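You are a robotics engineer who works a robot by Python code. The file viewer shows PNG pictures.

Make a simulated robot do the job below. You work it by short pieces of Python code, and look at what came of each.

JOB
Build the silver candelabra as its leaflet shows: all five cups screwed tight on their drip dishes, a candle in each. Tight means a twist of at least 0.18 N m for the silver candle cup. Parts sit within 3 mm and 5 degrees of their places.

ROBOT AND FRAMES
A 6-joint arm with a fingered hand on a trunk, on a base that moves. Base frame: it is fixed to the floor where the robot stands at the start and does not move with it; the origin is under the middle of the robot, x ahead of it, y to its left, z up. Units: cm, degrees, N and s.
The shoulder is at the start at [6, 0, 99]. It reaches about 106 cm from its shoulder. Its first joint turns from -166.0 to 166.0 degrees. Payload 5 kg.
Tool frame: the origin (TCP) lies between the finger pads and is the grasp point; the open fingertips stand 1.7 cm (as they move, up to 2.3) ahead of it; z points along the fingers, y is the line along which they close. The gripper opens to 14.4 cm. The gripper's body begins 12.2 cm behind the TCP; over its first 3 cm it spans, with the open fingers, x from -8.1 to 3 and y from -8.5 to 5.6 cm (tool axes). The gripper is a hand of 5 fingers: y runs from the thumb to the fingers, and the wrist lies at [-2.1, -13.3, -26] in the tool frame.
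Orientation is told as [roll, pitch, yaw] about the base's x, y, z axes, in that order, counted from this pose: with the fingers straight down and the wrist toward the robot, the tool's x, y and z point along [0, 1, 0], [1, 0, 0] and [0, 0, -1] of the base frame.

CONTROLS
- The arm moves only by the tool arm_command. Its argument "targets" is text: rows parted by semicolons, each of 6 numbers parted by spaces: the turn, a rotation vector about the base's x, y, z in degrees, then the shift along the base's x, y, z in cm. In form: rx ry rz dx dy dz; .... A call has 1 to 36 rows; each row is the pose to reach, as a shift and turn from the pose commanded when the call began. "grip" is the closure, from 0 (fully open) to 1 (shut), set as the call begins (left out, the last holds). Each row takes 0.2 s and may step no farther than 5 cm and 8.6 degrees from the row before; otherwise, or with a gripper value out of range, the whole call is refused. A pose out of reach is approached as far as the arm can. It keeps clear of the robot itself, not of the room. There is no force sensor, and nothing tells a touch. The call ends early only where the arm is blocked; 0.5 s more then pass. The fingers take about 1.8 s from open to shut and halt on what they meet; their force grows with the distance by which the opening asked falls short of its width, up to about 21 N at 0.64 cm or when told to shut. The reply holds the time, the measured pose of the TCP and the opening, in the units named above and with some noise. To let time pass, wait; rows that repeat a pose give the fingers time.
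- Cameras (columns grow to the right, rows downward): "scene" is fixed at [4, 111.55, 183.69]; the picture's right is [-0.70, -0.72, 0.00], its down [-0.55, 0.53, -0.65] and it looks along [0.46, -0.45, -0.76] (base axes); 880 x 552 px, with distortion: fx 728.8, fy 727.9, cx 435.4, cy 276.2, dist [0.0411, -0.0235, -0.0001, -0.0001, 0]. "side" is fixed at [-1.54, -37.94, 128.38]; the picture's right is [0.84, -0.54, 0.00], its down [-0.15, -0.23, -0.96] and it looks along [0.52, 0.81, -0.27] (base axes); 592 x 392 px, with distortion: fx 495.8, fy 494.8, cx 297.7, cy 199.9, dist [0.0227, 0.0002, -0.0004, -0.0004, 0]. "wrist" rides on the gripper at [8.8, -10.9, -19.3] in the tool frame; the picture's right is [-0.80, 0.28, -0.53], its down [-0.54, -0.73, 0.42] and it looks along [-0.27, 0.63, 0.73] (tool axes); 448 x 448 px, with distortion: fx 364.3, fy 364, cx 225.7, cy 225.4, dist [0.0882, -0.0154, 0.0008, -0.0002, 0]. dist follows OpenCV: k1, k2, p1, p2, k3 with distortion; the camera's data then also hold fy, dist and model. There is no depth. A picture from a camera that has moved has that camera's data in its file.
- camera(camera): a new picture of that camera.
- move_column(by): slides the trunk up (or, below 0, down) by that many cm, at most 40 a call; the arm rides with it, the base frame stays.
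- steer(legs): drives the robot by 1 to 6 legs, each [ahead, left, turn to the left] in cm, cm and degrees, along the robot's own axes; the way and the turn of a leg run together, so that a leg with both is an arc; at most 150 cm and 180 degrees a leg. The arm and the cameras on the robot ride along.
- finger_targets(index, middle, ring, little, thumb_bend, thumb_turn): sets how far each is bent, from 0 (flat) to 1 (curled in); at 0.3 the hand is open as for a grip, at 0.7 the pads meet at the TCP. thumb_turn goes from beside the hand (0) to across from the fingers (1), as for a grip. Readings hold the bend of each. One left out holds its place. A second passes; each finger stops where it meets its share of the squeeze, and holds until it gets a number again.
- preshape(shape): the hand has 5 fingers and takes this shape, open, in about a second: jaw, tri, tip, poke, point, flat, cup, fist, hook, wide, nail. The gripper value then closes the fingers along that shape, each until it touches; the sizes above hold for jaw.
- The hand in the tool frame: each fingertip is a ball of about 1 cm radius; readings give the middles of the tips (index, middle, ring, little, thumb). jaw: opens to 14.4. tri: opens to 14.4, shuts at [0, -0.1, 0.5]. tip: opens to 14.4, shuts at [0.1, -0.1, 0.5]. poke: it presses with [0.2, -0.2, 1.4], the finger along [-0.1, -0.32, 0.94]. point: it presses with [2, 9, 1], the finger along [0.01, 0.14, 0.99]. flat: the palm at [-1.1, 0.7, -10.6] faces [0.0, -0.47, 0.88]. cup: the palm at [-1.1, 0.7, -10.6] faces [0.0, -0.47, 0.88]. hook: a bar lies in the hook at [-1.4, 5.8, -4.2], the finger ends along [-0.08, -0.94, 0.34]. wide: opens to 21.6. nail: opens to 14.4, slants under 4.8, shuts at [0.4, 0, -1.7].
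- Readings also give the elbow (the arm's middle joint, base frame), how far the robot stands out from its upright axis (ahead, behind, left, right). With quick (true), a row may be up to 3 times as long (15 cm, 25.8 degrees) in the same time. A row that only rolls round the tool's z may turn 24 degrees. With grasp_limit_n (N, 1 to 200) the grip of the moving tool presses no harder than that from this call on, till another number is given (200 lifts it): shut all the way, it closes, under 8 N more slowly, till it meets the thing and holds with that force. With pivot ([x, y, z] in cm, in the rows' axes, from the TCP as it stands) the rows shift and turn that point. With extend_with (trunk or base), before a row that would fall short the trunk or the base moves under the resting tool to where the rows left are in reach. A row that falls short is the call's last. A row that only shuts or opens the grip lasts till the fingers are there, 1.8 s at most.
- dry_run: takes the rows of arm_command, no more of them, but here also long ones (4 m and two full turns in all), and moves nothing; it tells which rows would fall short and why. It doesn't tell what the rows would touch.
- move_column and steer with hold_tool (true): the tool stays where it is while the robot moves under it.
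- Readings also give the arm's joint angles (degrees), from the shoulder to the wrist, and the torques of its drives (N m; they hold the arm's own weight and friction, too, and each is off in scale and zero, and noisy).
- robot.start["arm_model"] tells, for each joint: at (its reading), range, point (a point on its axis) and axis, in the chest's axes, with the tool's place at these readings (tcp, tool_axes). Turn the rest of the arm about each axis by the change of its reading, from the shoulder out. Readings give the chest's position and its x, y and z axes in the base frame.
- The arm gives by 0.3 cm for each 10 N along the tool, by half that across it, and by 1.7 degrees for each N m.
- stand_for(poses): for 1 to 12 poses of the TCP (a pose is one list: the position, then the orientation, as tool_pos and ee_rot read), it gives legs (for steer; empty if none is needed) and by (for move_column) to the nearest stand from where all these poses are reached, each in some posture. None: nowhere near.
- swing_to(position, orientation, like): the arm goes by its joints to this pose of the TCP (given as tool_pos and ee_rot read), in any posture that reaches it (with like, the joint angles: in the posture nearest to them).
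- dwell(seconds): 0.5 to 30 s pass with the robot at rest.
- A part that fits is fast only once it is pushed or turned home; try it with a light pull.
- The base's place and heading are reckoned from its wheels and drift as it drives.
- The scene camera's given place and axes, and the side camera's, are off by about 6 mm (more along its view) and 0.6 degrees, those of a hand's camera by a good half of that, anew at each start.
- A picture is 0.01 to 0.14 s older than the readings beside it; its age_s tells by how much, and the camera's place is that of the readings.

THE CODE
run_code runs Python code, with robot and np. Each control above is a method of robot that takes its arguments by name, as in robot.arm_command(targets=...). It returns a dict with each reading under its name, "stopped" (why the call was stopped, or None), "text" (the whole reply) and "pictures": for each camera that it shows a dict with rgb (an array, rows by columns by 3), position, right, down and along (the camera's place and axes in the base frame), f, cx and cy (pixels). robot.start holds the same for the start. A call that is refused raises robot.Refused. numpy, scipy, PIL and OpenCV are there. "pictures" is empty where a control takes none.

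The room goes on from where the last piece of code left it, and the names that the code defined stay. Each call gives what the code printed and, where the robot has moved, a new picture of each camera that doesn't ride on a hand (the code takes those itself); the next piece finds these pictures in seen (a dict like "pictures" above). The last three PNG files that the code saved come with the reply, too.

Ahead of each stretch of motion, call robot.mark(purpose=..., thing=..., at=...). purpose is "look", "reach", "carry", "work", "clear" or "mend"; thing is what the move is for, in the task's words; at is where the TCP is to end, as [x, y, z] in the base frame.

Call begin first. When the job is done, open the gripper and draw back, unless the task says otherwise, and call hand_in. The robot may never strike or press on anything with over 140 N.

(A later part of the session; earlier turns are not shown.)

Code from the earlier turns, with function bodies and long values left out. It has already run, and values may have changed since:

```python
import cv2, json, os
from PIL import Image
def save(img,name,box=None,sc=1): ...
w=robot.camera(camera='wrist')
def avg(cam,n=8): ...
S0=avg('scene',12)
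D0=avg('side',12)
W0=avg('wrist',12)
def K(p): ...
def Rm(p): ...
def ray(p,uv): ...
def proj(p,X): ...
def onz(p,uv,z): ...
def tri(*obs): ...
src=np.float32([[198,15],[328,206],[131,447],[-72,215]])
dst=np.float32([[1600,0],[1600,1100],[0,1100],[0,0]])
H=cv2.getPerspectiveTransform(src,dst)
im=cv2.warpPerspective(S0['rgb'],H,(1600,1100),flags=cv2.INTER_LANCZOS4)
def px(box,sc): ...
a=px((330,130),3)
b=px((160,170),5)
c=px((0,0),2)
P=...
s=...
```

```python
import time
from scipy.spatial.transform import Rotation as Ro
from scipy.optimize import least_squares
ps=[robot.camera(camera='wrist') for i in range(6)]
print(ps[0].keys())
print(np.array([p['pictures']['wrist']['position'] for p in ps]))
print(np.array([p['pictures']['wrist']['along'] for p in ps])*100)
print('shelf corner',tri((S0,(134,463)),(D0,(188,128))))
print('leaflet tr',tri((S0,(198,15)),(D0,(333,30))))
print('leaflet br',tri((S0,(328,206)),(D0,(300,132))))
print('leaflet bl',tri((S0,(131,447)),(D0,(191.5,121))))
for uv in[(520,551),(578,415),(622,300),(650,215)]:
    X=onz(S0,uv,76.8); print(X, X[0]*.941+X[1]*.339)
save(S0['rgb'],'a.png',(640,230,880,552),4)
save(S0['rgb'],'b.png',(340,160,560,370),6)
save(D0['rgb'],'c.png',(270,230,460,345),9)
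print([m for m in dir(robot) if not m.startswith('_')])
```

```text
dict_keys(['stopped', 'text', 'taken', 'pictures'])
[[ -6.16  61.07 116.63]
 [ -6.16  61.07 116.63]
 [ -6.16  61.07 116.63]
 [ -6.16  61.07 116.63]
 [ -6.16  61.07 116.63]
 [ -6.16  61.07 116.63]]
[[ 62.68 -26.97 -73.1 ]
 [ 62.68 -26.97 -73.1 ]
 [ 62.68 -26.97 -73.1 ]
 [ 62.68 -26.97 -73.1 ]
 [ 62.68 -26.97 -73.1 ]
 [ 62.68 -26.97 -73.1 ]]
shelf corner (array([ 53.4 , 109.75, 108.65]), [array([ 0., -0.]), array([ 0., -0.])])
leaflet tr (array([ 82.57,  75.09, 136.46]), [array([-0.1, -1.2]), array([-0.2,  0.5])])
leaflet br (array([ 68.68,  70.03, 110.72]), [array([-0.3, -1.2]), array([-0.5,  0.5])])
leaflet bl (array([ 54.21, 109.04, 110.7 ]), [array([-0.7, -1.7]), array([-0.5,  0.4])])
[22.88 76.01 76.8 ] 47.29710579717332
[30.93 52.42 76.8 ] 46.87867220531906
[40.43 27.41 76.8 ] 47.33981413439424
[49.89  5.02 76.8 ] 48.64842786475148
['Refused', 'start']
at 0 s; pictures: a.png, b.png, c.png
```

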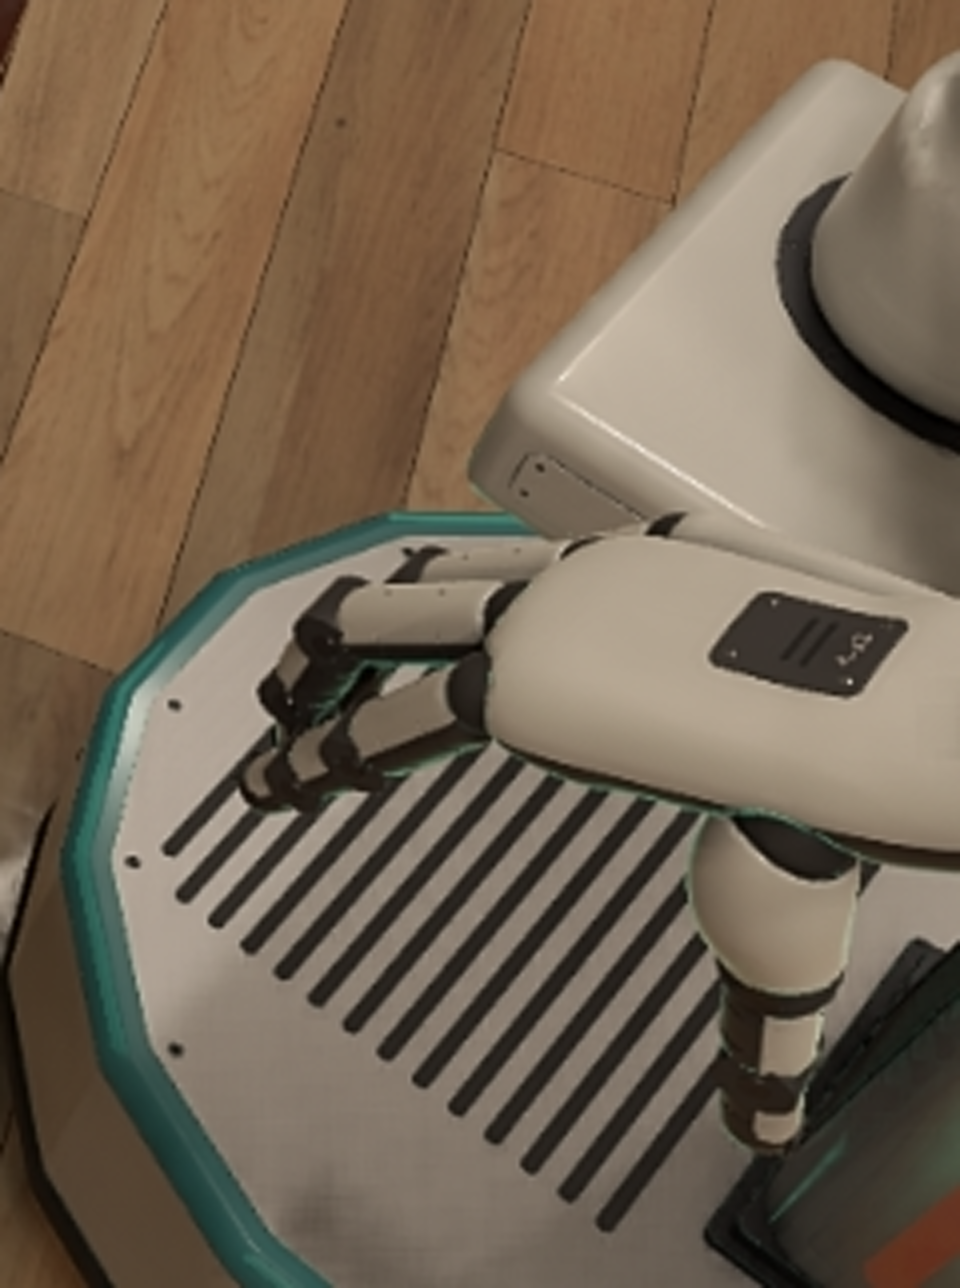

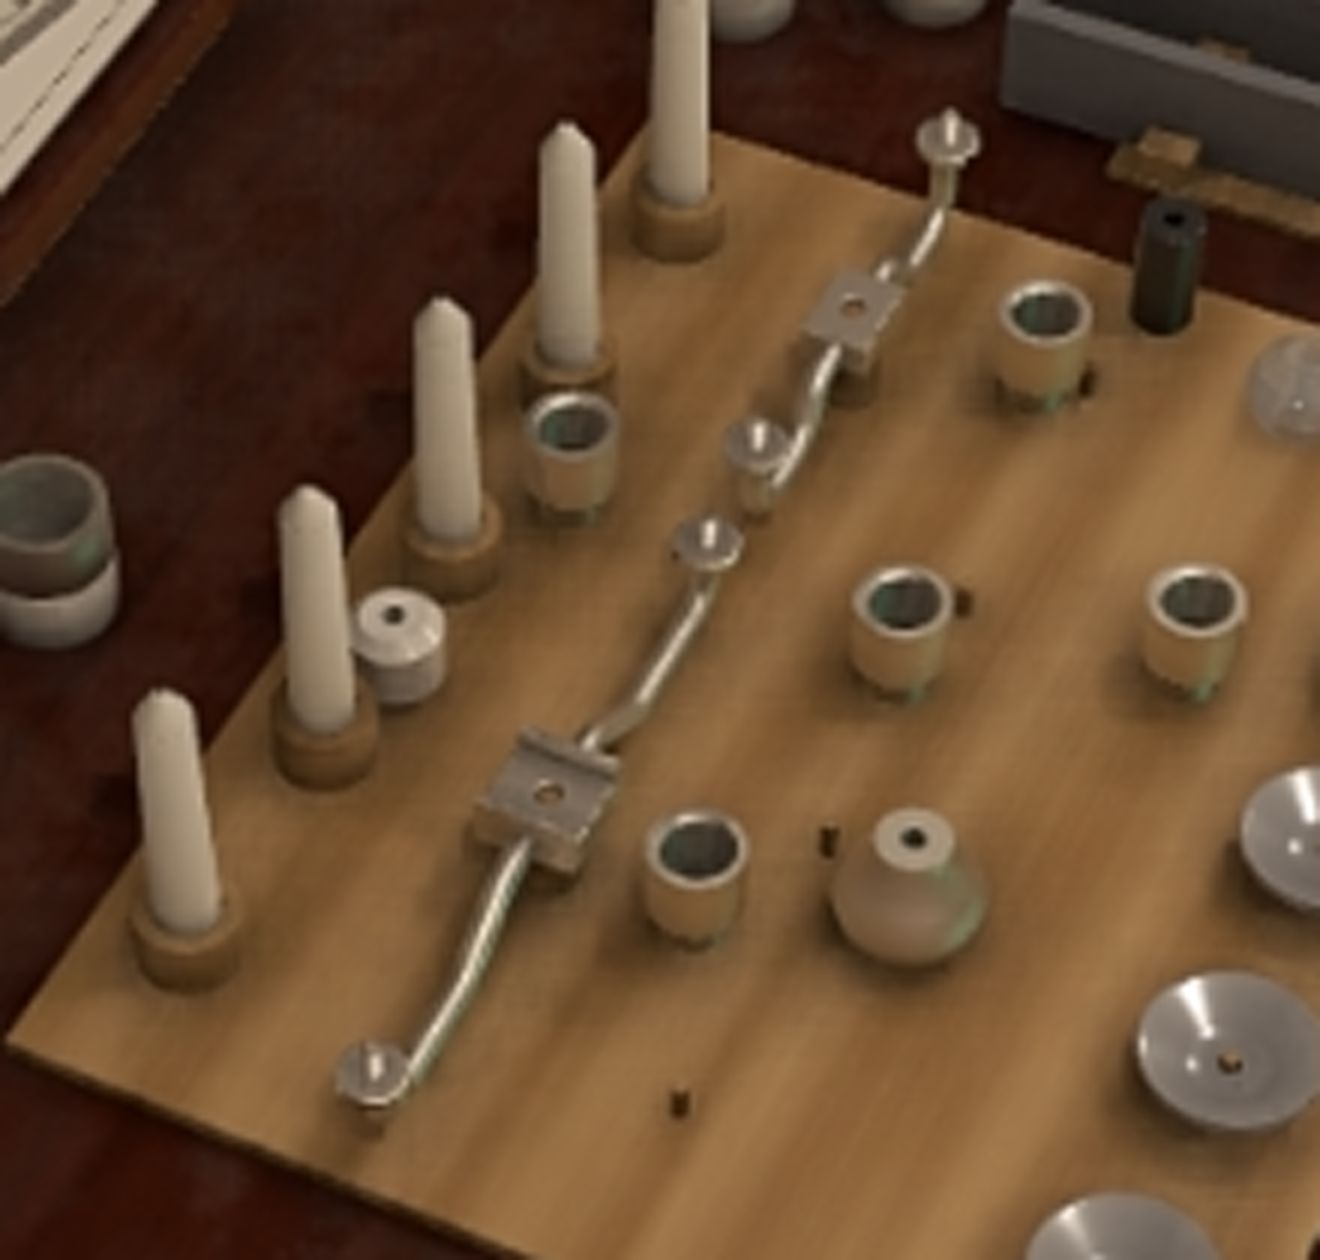

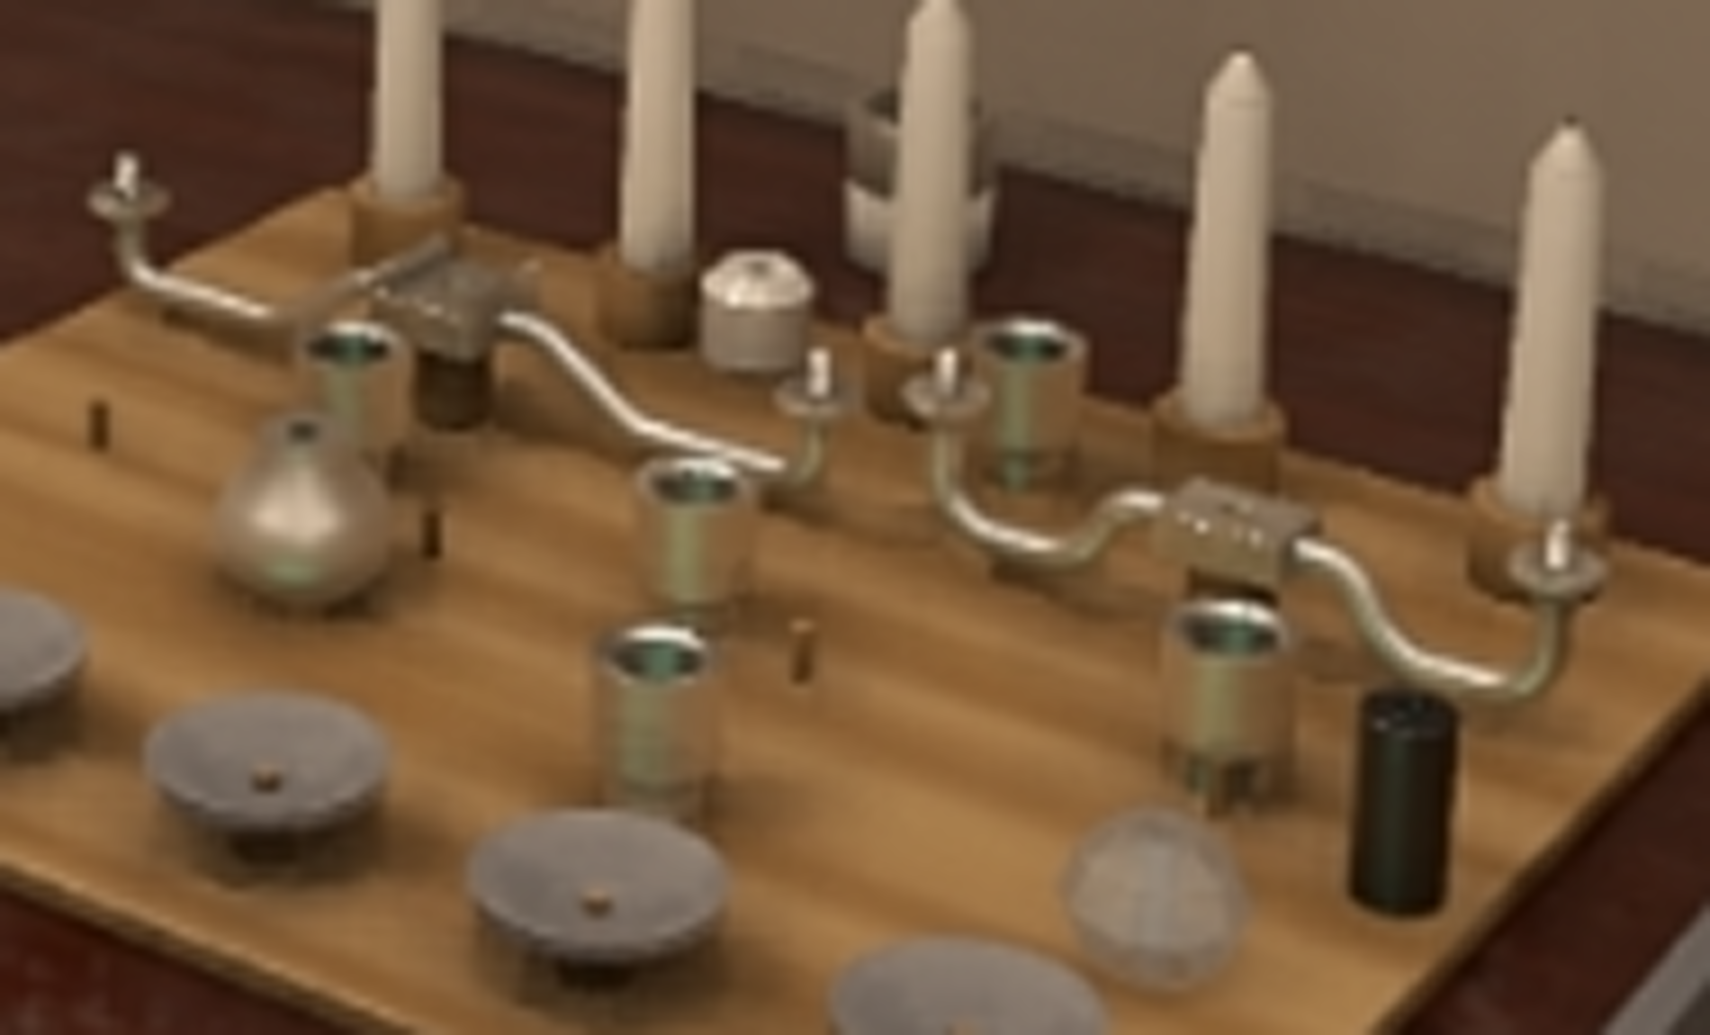

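```python
AM=robot.start['arm_model']
q_at=np.array(AM['at']); Pj=np.array(AM['point']); Aj=np.array(AM['axis']); RNG=np.array(AM['range'])
T0=np.array(AM['tcp']); R0m=np.array(AM['tool_axes']).T
u,_,vt=np.linalg.svd(R0m); R0m=u@vt
RD=np.array([[0,1,0],[1,0,0],[0,0,-1.]]).T
def rv(v): return Ro.from_rotvec(np.radians(v)).as_matrix()
def Rz(a): return rv([0,0,a])
def rpy2R(r): return Ro.from_euler('xyz',r,degrees=True).as_matrix()@RD
def R2rpy(R): return Ro.from_matrix(R@RD.T).as_euler('xyz',degrees=True)
def fk(q,full=False):
    R=np.eye(3);t=np.zeros(3);pts=[]
    for i in range(7):
        pts.append(R@Pj[i]+t)
        if i==2: continue
        Ri=rv(Aj[i]/np.linalg.norm(Aj[i])*(q[i]-q_at[i])); t=R@(Pj[i]-Ri@Pj[i])+t; R=R@Ri
    return (R@T0+t,R@R0m,pts) if full else (R@T0+t,R@R0m)
idx=[0,1,3,4,5,6]
def ik(p,R,q0,chest,head):
    C=Rz(head); pl=C.T@(np.array(p)-chest); Rl=C.T@R
    q=np.array(q0,float)
    for it in range(60):
        a,b,pts=fk(q,True)
        e=np.r_[pl-a,30*Ro.from_matrix(Rl@b.T).as_rotvec()]
        if np.linalg.norm(e)<1e-2: break
        J=np.zeros((6,6));Rc=np.eye(3)
        for j,i in enumerate(idx):
            ax=Rc@Aj[i]; J[:3,j]=np.cross(ax,a-pts[i]); J[3:,j]=30*ax; Rc=Rc@rv(Aj[i]/np.linalg.norm(Aj[i])*(q[i]-q_at[i]))
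        d=np.degrees(np.linalg.solve(J.T@J+0.5*np.eye(6),J.T@e)); d*=min(1,15/np.abs(d).max()); q[idx]+=d
    return q,np.linalg.norm(e)
TH=19.7
N=np.array([np.cos(np.radians(TH)),np.sin(np.radians(TH)),0]); T=np.array([-N[1],N[0],0]); Z=np.array([0,0,1.])
def nt(X): X=np.array(X); return np.array([X@N,X@T,X[2]])
def W(n,t,z): return n*N+t*T+z*Z
def RT(yaw,tilt=0,pitch=0): # yaw from table normal; tilt>0: hand leans to its -x side; pitch>0: wrist lower
    return Rz(TH+yaw)@rv([tilt,0,0])@rv([0,-pitch,0])@RD
print(RT(0,20).T@Z, RT(0,0,20).T@Z)
PT={k:tri((S0,a(*p)),(D0,b(*q)))[0] for k,(p,q,r) in P.items()}
for k,v in PT.items(): print(k,nt(v))
qn=np.array([0,10,0,90,0,40,0.])
for (n0,t0,zc) in[(0,0,99),(8,30,99),(8,40,99),(8,40,110),(8,50,110)]:
    ch=W(n0,t0,zc); print('stand',n0,t0,zc)
    for name,X in[('rod',W(67.2,60.3,99)),('k5',W(87.2,1.7,87)),('d5',W(57,1.7,80))]:
        q,e=ik(X,RT(0),qn,ch,TH); print(' ',name,q,round(e,2))
    for sg in(1,-1):
        q,e=ik(W(67.2,60.3,99),RT(0),qn,ch,TH)
        for y in range(10,200,10):
            q,e=ik(W(67.2,60.3,99),RT(sg*y),q,ch,TH)
            if y%45==0 or y in(60,120,150) : print('    yaw',sg*y,q,round(e,2))
            if e>.1 or (q[idx]<RNG[idx,0]).any() or (q[idx]>RNG[idx,1]).any(): print('    lim',sg*y,q);break
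```

```text
[ 0.34  0.   -0.94] [ 0.    0.34 -0.94]
rodtop [67.21 60.29 97.84]
rodbot [67.18 60.3  79.38]
c1 [90.41 41.98 77.33]
c2 [53.01 41.86 77.28]
c3 [53.08 -3.61 77.34]
c4 [90.17 -3.43 77.6 ]
d1 [57.02 36.71 79.09]
d2 [57.08 28.04 79.05]
d3 [57.09 19.2  79.1 ]
d4 [57.14 10.46 79.12]
d5 [57.19  1.68 79.08]
k1 [87.12 36.78 89.56]
k2 [87.07 28.06 89.61]
k3 [87.17 19.33 89.59]
k4 [87.17 10.57 89.68]
k5 [87.11  1.89 89.69]
vase [67.97 26.36 81.68]
collar [86.41 24.32 80.56]
sleeve [70.51 -1.71 81.97]
ball [64.45  1.09 79.1 ]
cupA [73.84 29.14 81.25]
cupB [72.14 17.38 81.26]
cupC [63.91 13.31 81.34]
cupD [72.93  3.64 81.26]
cupE [84.85 15.03 81.27]
La [78.66 40.74 82.2 ]
Lb [78.7  17.93 82.29]
Lhub [78.58 29.2  81.2 ]
Sa [78.64 14.22 83.26]
Sb [78.71 -1.77 83.33]
Shub [78.81  6.1  81.32]
peg1 [71.24 35.73 78.61]
peg2 [71.31 24.74 78.53]
peg3 [71.39 13.95 78.67]
stand 0 0 99
  rod [-50.7   66.16   0.     9.1  -55.76  94.99  21.14] 2.92
  k5 [  0.19  44.22   0.    63.22 -10.61  41.25 -10.9 ] 0.0
  d5 [  0.37   5.34   0.   132.55   0.15   5.85  -3.42] 0.0
    lim 10 [-49.24  65.83   0.     9.1  -49.08  89.85  12.67]
    lim -10 [-51.91  66.54   0.     9.1  -61.63 100.86  28.69]
stand 8 30 99
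  rod [-35.52   7.61   0.    99.82 -43.6   52.55  37.73] 0.0
  k5 [ 26.82  42.62   0.    65.82  12.52  46.82 -53.61] 0.0
  d5 [  45.62   11.64    0.    124.32   50.85   34.58 -104.11] 0.0
    yaw 60 [-20.34  11.75   0.    94.64  16.15  55.93 -70.37] 0.01
    yaw 90 [ -17.28   22.18    0.     80.61   14.17   82.22 -107.54] 0.0
    yaw 120 [ -18.01   35.2     0.     61.13   -0.78  112.41 -140.14] 0.0
    yaw 150 [ -21.35   50.83    0.     35.27  -34.79  154.94 -186.42] 0.0
    lim 150 [ -21.35   50.83    0.     35.27  -34.79  154.94 -186.42]
    yaw -60 [-42.59  27.01   0.    73.69 -70.6  107.98  71.9 ] 0.0
    yaw -90 [-40.7   40.8    0.    52.23 -85.61 143.19  69.71] 0.0
    lim -110 [ -38.24   48.      0.     40.33 -124.38  192.11   39.31]
stand 8 40 99
  rod [-24.82  -0.34   0.   108.96 -35.54  45.85  26.92] 0.0
  k5 [ 33.93  54.2    0.    45.97   9.8   59.23 -61.08] 0.0
  d5 [  53.67   21.64    0.    110.     42.33   43.06 -105.67] 0.0
    yaw 60 [ -9.3    7.68   0.    99.68  18.85  61.94 -84.36] 0.01
    yaw 90 [  -7.41   18.56    0.     85.62   12.29   88.35 -118.74] 0.0
    yaw 120 [  -9.25   30.44    0.     68.47   -4.74  116.66 -151.  ] 0.0
    lim 140 [ -11.85   38.07    0.     56.56  -22.66  137.83 -176.94]
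    yaw -60 [-34.8   16.31   0.    88.73 -67.    97.06  73.43] 0.0
    yaw -90 [-33.58  28.13   0.    72.01 -75.08 125.72  79.12] 0.0
    yaw -120 [-29.76  39.56   0.    54.22 -93.36 162.86  72.16] 0.0
    lim -130 [ -28.15   41.85    0.     50.52 -115.6   190.24   53.88]
stand 8 40 110
  rod [-24.8    6.11   0.   117.97 -43.21  29.97  45.35] 0.0
  k5 [ 33.94  59.52   0.    52.05  18.63  47.26 -65.12] 0.01
  d5 [  53.67   33.81    0.    110.66   61.21   35.88 -124.03] 0.0
    yaw 60 [ -9.28  13.54   0.   108.5   31.65  48.46 -93.18] 0.0
    yaw 90 [  -7.39   23.46    0.     94.62   20.7    74.92 -123.36] 0.0
    yaw 120 [  -9.23   34.03    0.     78.48    3.22  100.81 -150.8 ] 0.0
    yaw 150 [ -13.41   43.39    0.     63.24  -19.59  125.92 -182.27] 0.0
    lim 150 [ -13.41   43.39    0.     63.24  -19.59  125.92 -182.27]
    yaw -60 [-34.78  21.43   0.    97.65 -63.61  82.86  88.14] 0.0
    yaw -90 [-33.56  32.02   0.    81.72 -64.82 108.17  95.69] 0.0
    yaw -120 [-29.74  41.76   0.    66.01 -66.68 132.01 101.98] 0.0
    yaw -150 [-24.52  48.46   0.    54.7  -65.8  150.35 112.09] 0.0
    yaw -180 [-18.8   49.14   0.    53.52 -47.55 147.26 140.34] 0.0
stand 8 50 110
  rod [-11.9    1.38   0.   123.48 -27.39  23.13  24.01] 0.0
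  k5 [ 40.03  77.35   0.    19.33   9.35  65.68 -67.3 ] 1.37
  d5 [  59.5    43.33    0.     92.91   46.05   44.07 -116.1 ] 0.0
    yaw 60 [   2.5    12.66    0.    109.63   30.22   56.63 -105.82] 0.0
    yaw 90 [   2.93   22.86    0.     95.46   16.32   82.11 -133.62] 0.0
    yaw 120 [  -0.02   32.68    0.     80.59   -2.34  106.25 -160.9 ] 0.0
    lim 140 [  -3.15   38.11    0.     71.91  -17.12  121.19 -181.11]
    yaw -60 [-25.2   14.09   0.   107.8  -63.19  73.42  86.75] 0.0
    yaw -90 [-25.05  24.36   0.    93.35 -63.47  98.05  95.95] 0.0
    yaw -120 [-21.75  33.96   0.    78.63 -63.32 120.44 103.68] 0.0
    yaw -150 [-16.64  41.06   0.    67.12 -60.97 137.98 114.22] 0.0
    yaw -180 [-10.76  43.53   0.    63.   -48.52 141.79 135.71] 0.01
at 0 s; pictures: none, as the robot has not moved
```

```python
from scipy.spatial.transform import Slerp
class St: pass
st=St(); st.log=[]; st.r=robot.start
def upd(r,sync=False):
    st.r=r; st.p=np.array(r['tool_pos'],float); st.R=rpy2R(r['ee_rot']); st.log.append({k:v for k,v in r.items() if k not in('pictures','text')})
    if sync: st.pc=st.p.copy(); st.Rc=st.R.copy()
    return r
upd(robot.start,True)
def show(r=None):
    r=r or st.r
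    e=nt(st.p)-nt(st.pc); er=Ro.from_matrix(st.R@st.Rc.T).as_rotvec(degrees=True)
    print('t',r['time'],'stopped',r['stopped'],'ntz',nt(st.p),'err',e,'rot err',np.array([er@N,er@T,er[2]]),'open',r['opening'],'bend',r['bend'])
    print('  tips',r['fingertips']); print('  q',r['joint angles'],'tau',r['joint torques'])
def ang(Ra,Rb): return np.degrees(np.linalg.norm(Ro.from_matrix(Rb@Ra.T).as_rotvec()))
def plan(wps,v=4.0,w=7.5,acc=1.3,blend=4.0,vend=None,start=None):
    """wps: list of (p,R[,vmax of the leg that ends there]); returns dense rows (p,R)"""
    p0,R0=start if start is not None else (st.pc,st.Rc)
    ps=[np.array(p0)]+[np.array(x[0],float) for x in wps]; Rs=[R0]+[x[1] for x in wps]
    vs=[x[2] if len(x)>2 else v for x in wps]
    L=[max(np.linalg.norm(ps[i+1]-ps[i]),ang(Rs[i],Rs[i+1])*v/w,1e-4) for i in range(len(wps))]
    S=np.r_[0,np.cumsum(L)]
    sl=Slerp(S,Ro.from_matrix(np.array(Rs)))
    lin=lambda s: np.array([np.interp(s,S,np.array(ps)[:,k]) for k in range(3)])
    def pose(s):
        s=min(max(s,0),S[-1])
        for i in range(1,len(S)-1):
            b=min(blend,L[i-1]/2,L[i]/2)
            if abs(s-S[i])<b:
                u=(s-S[i]+b)/(2*b)
                p=(1-u)**2*lin(S[i]-b)+2*u*(1-u)*ps[i]+u*u*lin(S[i]+b)
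                ra=Ro.from_matrix(sl(S[i]-b).as_matrix()@Rs[i].T).as_rotvec(); rb=Ro.from_matrix(sl(S[i]+b).as_matrix()@Rs[i].T).as_rotvec()
                return p,Ro.from_rotvec((1-u)**2*ra+u*u*rb).as_matrix()@Rs[i]
        return lin(s),sl(s).as_matrix()
    n=2000; ss=np.linspace(0,S[-1],n+1); ds=ss[1]
    vm=np.array([vs[min(np.searchsorted(S,s,'right')-1,len(vs)-1)] for s in ss],float); vm[0]=min(vm[0],0.25);vm[-1]=min(vm[-1],0.25)
    for i in range(n): vm[i+1]=min(vm[i+1],np.sqrt(vm[i]**2+2*acc*ds))
    for i in range(n,0,-1): vm[i-1]=min(vm[i-1],np.sqrt(vm[i]**2+2*acc*ds))
    tt=np.r_[0,np.cumsum(2*ds/(vm[1:]+vm[:-1]))]; m=max(1,int(np.ceil(tt[-1]-1e-6)))
    return [pose(np.interp(tt[-1]*k/m,tt,ss)) for k in range(1,m+1)]
def rowtxt(rows,p0=None,R0=None):
    p0=st.pc if p0 is None else p0; R0=st.Rc if R0 is None else R0
    return '; '.join(' '.join(f'{x:.3f}' for x in np.r_[Ro.from_matrix(R@R0.T).as_rotvec(degrees=True),p-p0]) for p,R in rows)
def ikchk(rows,verbose=True,q=None):
    ch=np.array(st.r['chest position']); hd=st.r['robot x, y, heading'][2]
    q=np.array(st.r['joint angles'],float) if q is None else q; Q=[q];E=[]
    for p,R in rows:
        q,e=ik(p,R,q,ch,hd); Q.append(q);E.append(e)
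    Q=np.array(Q)
    if verbose: print('rows',len(rows),'qmin',Q.min(0),'qmax',Q.max(0),'maxstep',np.abs(np.diff(Q,axis=0)).max().round(1),'err',round(max(E),2))
    return Q
def run(rows,**kw):
    for i in range(0,len(rows),36):
        ch=rows[i:i+36]
        r=robot.arm_command(targets=rowtxt(ch),**kw); kw={}
        st.pc,st.Rc=np.array(ch[-1][0]),ch[-1][1]
        upd(r)
        if r['stopped']: print('STOPPED',r['text']); break
    show(); return r
robot.mark(purpose='reach',thing='silver vase piece of the stem',at=[-0.2,92.3,97.5])
r=robot.steer(legs=[[-5,40,0]]); upd(r,True); print(r['text'])
```

```text
time: 2.5
tool_pos: [-0.0, 92.37, 97.59]
ee_rot: [-0.2, 0.0, -0.2]
opening: 14.39
shape: jaw
bend: [0.3, 0.3, 0.3, 0.3, 0.3, 0.97]
fingertips: [[0.9, 8.11, 0.49], [-1.66, 8.2, 0.58], [-3.95, 8.31, 0.07], [-6.06, 8.02, -2.59], [-0.05, -8.27, 0.31]]
joint angles: [-106.1, 13.0, 0.0, 95.0, -67.4, 102.5, 81.5]
joint torques: [1.12, -21.36, -0.16, -17.64, -2.2, -0.11, 0.33]
elbow: [-2.08, 51.46, 132.59]
trunk travel left (down, up): [-39.9, 19.1]
robot x, y, heading: [-4.88, 40.39, -0.1]
stands out: [31.9, 31.9, 62.8, 31.9]
chest position: [-5.0, 40.35, 99.08]
chest axes: [[1.0, -0.0026, 0.0006], [0.0026, 1.0, -0.0015], [-0.0006, 0.0016, 1.0]]
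at 3 s; pictures: scene, side
```

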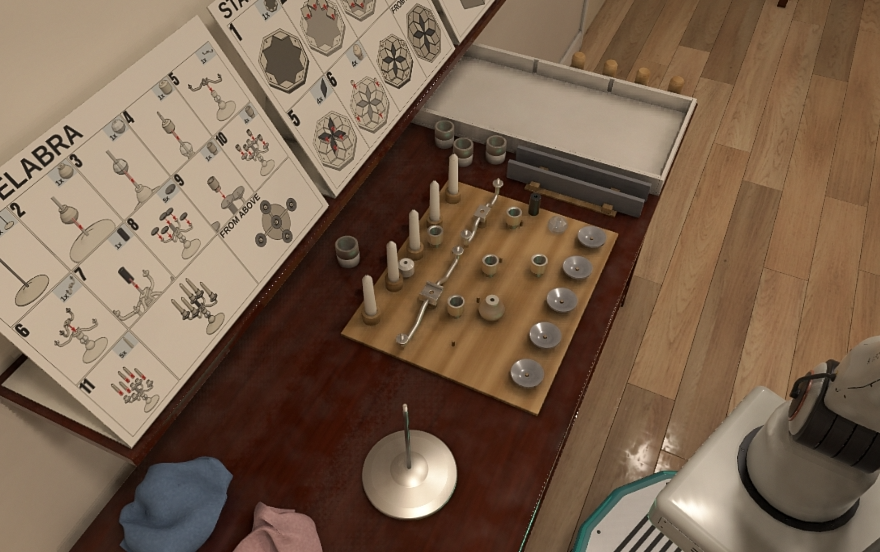

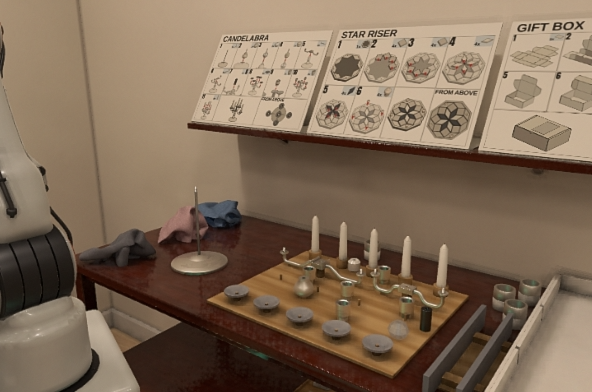

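```python
VIEWS={}
def snap(name,n=8,fixed=True):
    v={'W':avg('wrist',n),'p':st.p.copy(),'R':st.R.copy(),'pc':st.pc.copy(),'Rc':st.Rc.copy(),'r':st.log[-1]}
    if fixed: v['S']=avg('scene',4); v['D']=avg('side',4)
    VIEWS[name]=v; return v
VIEWS['start']={'W':W0,'S':S0,'D':D0,'p':np.array(robot.start['tool_pos']),'R':rpy2R(robot.start['ee_rot']),'r':st.log[0]}
v=snap('drv'); S1,D1=v['S'],v['D']
r=robot.preshape(shape='tri'); upd(r); show()
tgt=W(59,62,104)
rows=plan([(W(48,75,103),RT(-5)),(tgt,RT(0))],v=4.5,blend=8)
ikchk(rows)
robot.mark(purpose='reach',thing='silver vase piece of the stem',at=list(tgt))
run(rows)
v=snap('A'); save(v['W']['rgb'],'a.png',None,2.5)
save(VIEWS['drv']['W']['rgb'],'b.png',None,2)
```

```text
t 3.5 stopped None ntz [31.17 87.03 97.39] err [ 0.03  0.06 -0.2 ] rot err [0. 0. 0.] open 14.19 bend [0.31, 0.3, 0.94, 0.93, 0.31, 0.97]
  tips [[1.17, 8.05, 0.46], [-1.18, 8.27, 0.56], [-3.63, -1.05, -7.69], [-5.23, -1.31, -8.08], [-0.05, -8.27, 0.31]]
  q [-106.1, 13.2, 0.0, 94.8, -67.4, 102.6, 81.5] tau [0.56, -22.02, -0.07, -17.05, -2.18, -0.07, 0.31]
rows 12 qmin [-106.1   -10.52    0.     94.8   -67.4    58.59   32.63] qmax [-55.61  13.2    0.   112.58 -43.09 102.6   81.5 ] maxstep 6.5 err 0.01
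t 6.3 stopped None ntz [ 59.07  62.12 103.93] err [ 0.07  0.12 -0.07] rot err [ 0.1  0.2 -0. ] open 14.19 bend [0.31, 0.3, 0.95, 0.96, 0.3, 0.97]
  tips [[1.17, 8.05, 0.46], [-1.18, 8.27, 0.56], [-3.53, -1.1, -7.92], [-5.15, -1.24, -8.77], [-0.05, -8.27, 0.31]]
  q [-55.3, -10.4, 0.0, 112.0, -42.5, 58.5, 32.2] tau [0.34, -15.65, -0.17, -19.86, -1.25, -1.28, 0.32]
at 6 s; pictures: scene, side, a.png, b.png
```

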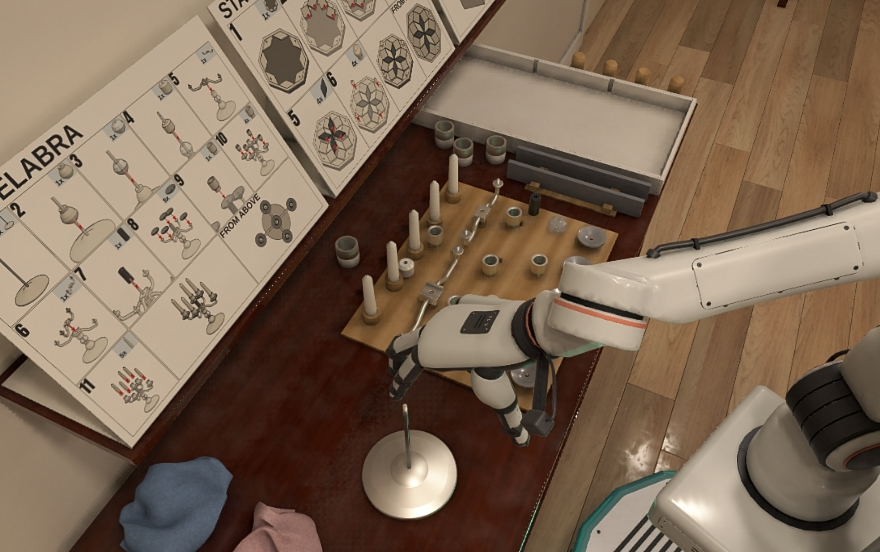

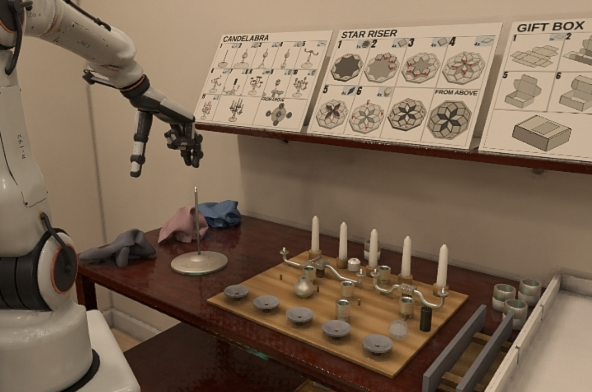

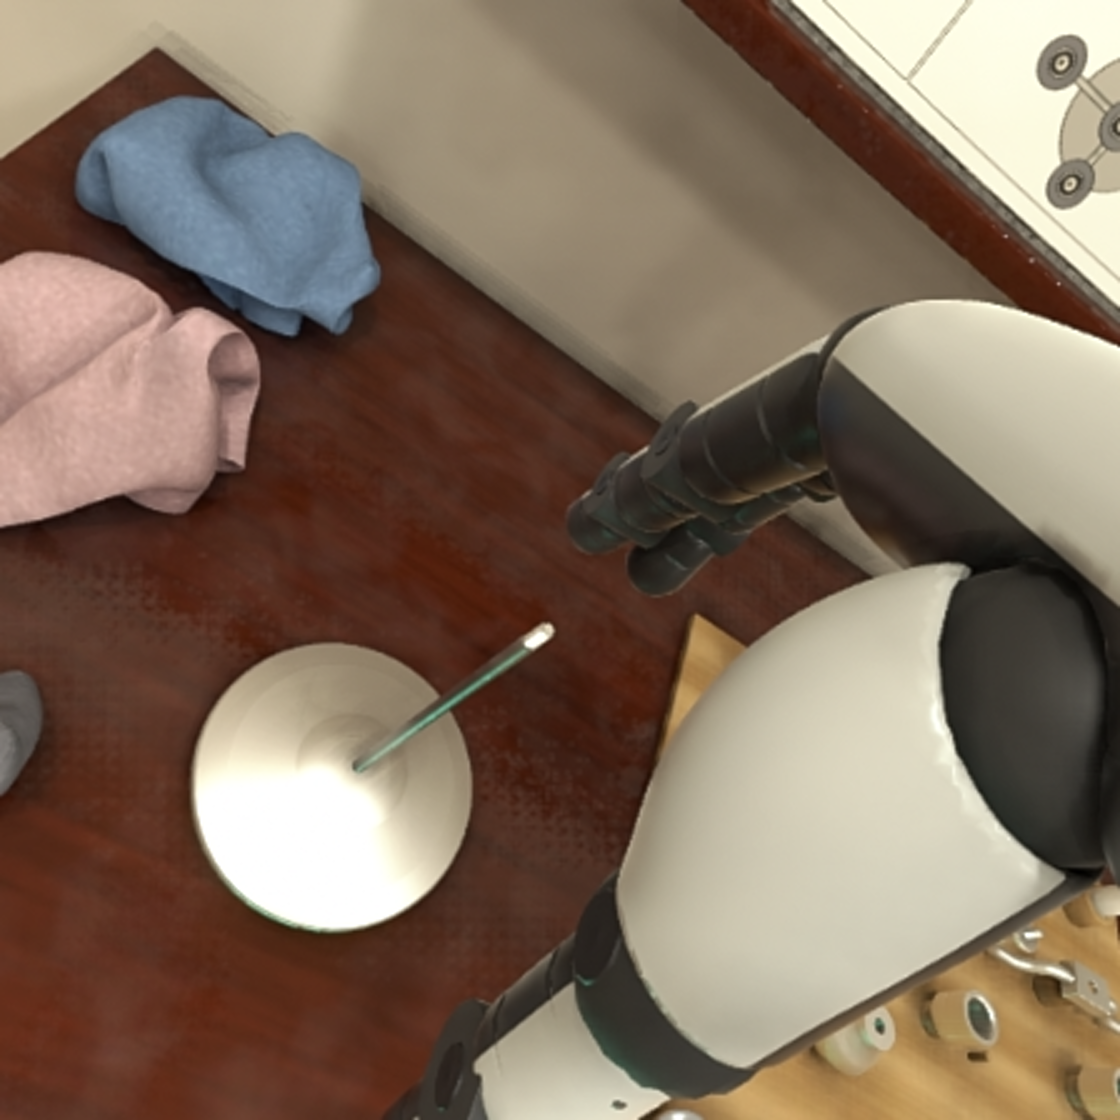

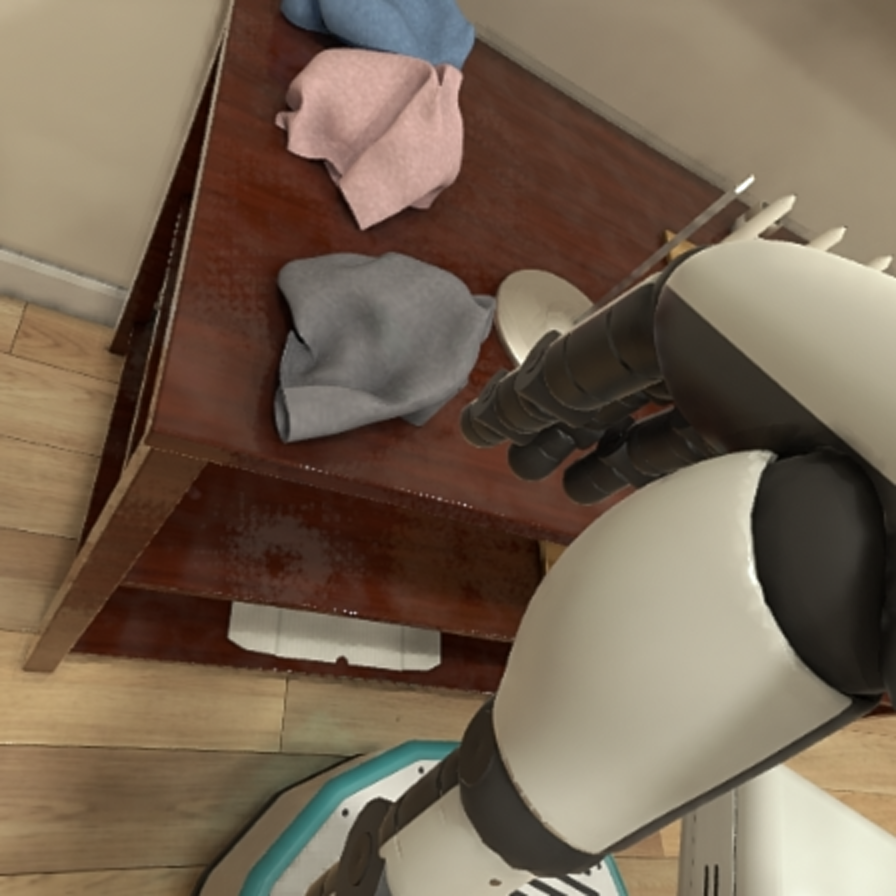

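```python
def crop(p,box,sc):
    x0,y0,x1,y1=box
    M=np.array([[sc,0,(-x0+.5)*sc-.5],[0,sc,(-y0+.5)*sc-.5]])
    return cv2.warpAffine(p['rgb'],M,(int((x1-x0)*sc),int((y1-y0)*sc)),flags=cv2.INTER_CUBIC)
class View:
    def __init__(s,p,box=None,sc=4,center=None,half=40,gamma=1.0):
        if center is not None:
            c=proj(p,center) if len(center)==3 else center
            box=(int(c[0]-half),int(c[1]-half),int(c[0]-half)+2*half,int(c[1]-half)+2*half)
        s.p,s.box,s.sc=p,box,sc; s.im=crop(p,box,sc)
        if gamma!=1: s.im=(255*(s.im/255.)**gamma).astype(np.uint8)
    def f(s,uv): return (np.atleast_2d(uv)-np.array(s.box[:2])+.5)*s.sc-.5
    def line(s,X,col=(0,255,0),closed=False,th=1):
        q=s.f(proj(s.p,X)); cv2.polylines(s.im,[np.round(q*16).astype(np.int32)],closed,col,th,cv2.LINE_AA,4); return s
    def dots(s,X,col=(255,0,0),r=2):
        for q in s.f(proj(s.p,X)): cv2.circle(s.im,tuple(int(v) for v in np.round(q*16)),int(r*16),col,-1,cv2.LINE_AA,4)
        return s
    def ball(s,X,rad,col=(0,255,0)):
        X=np.array(X);d=X-s.p['position'];d/=np.linalg.norm(d);e=np.cross(d,s.p['down']);e/=np.linalg.norm(e);g=np.cross(d,e)
        t=np.linspace(0,2*np.pi,40)[:,None]; return s.line(X+rad*(np.cos(t)*e+np.sin(t)*g),col)
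    def circ(s,X,rad,col=(0,255,0),R=np.eye(3)):
        t=np.linspace(0,2*np.pi,60)[:,None]; return s.line(np.array(X)+rad*(np.cos(t)*R[:,0]+np.sin(t)*R[:,1]),col)
    def text(s,X,t,col=(255,255,0)):
        q=s.f(proj(s.p,X))[0]; cv2.putText(s.im,t,(int(q[0]),int(q[1])),0,.45,col,1,cv2.LINE_AA); return s
    def ticks(s,step=10):
        x0,y0,x1,y1=s.box
        for x in range(-(-x0//step)*step,x1,step):
            X=int(s.f([x,0])[0,0]); cv2.line(s.im,(X,0),(X,8),(255,255,0),1); cv2.putText(s.im,str(x),(X-12,20),0,.4,(255,255,0),1,cv2.LINE_AA)
        for y in range(-(-y0//step)*step,y1,step):
            Y=int(s.f([0,y])[0,1]); cv2.line(s.im,(0,Y),(8,Y),(255,255,0),1); cv2.putText(s.im,str(y),(10,Y+4),0,.4,(255,255,0),1,cv2.LINE_AA)
        return s
    def save(s,n): Image.fromarray(s.im).save(n)
def tile(vs,n,cols=None):
    ims=[v.im if hasattr(v,'im') else v for v in vs]; cols=cols or len(ims)
    h=max(i.shape[0] for i in ims); w=max(i.shape[1] for i in ims); rws=-(-len(ims)//cols)
    out=np.zeros((h*rws,w*cols,3),np.uint8)
    for k,i in enumerate(ims): out[(k//cols)*h:(k//cols)*h+i.shape[0],(k%cols)*w:(k%cols)*w+i.shape[1]]=i
    Image.fromarray(out).save(n)
v=VIEWS['A']; tw=lambda X:v['p']+np.atleast_2d(X)@v['R'].T
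V=View(v['D'],(105,65,225,195),10,gamma=.7)
for y in range(-10,11,2): V.line(tw([[0,y,-20],[0,y,2]]),(0,160,0)); V.text(tw([0,y,3])[0],str(y))
for z in range(-20,3,2): V.line(tw([[0,-10,z],[0,10,z]]),(0,160,0)); V.text(tw([0,-12,z])[0],str(z))
for t in v['r']['fingertips']: V.ball(tw(t)[0],1,(255,0,0))
V.save('a.png')
View(v['D'],(105,65,225,195),10,gamma=.6).save('b.png')
V=View(v['S'],(375,270,585,460),7,gamma=.7)
for t in v['r']['fingertips']: V.ball(tw(t)[0],1,(255,0,0))
V.save('c.png')
```

```text
at 6 s; pictures: a.png, b.png, c.png
```

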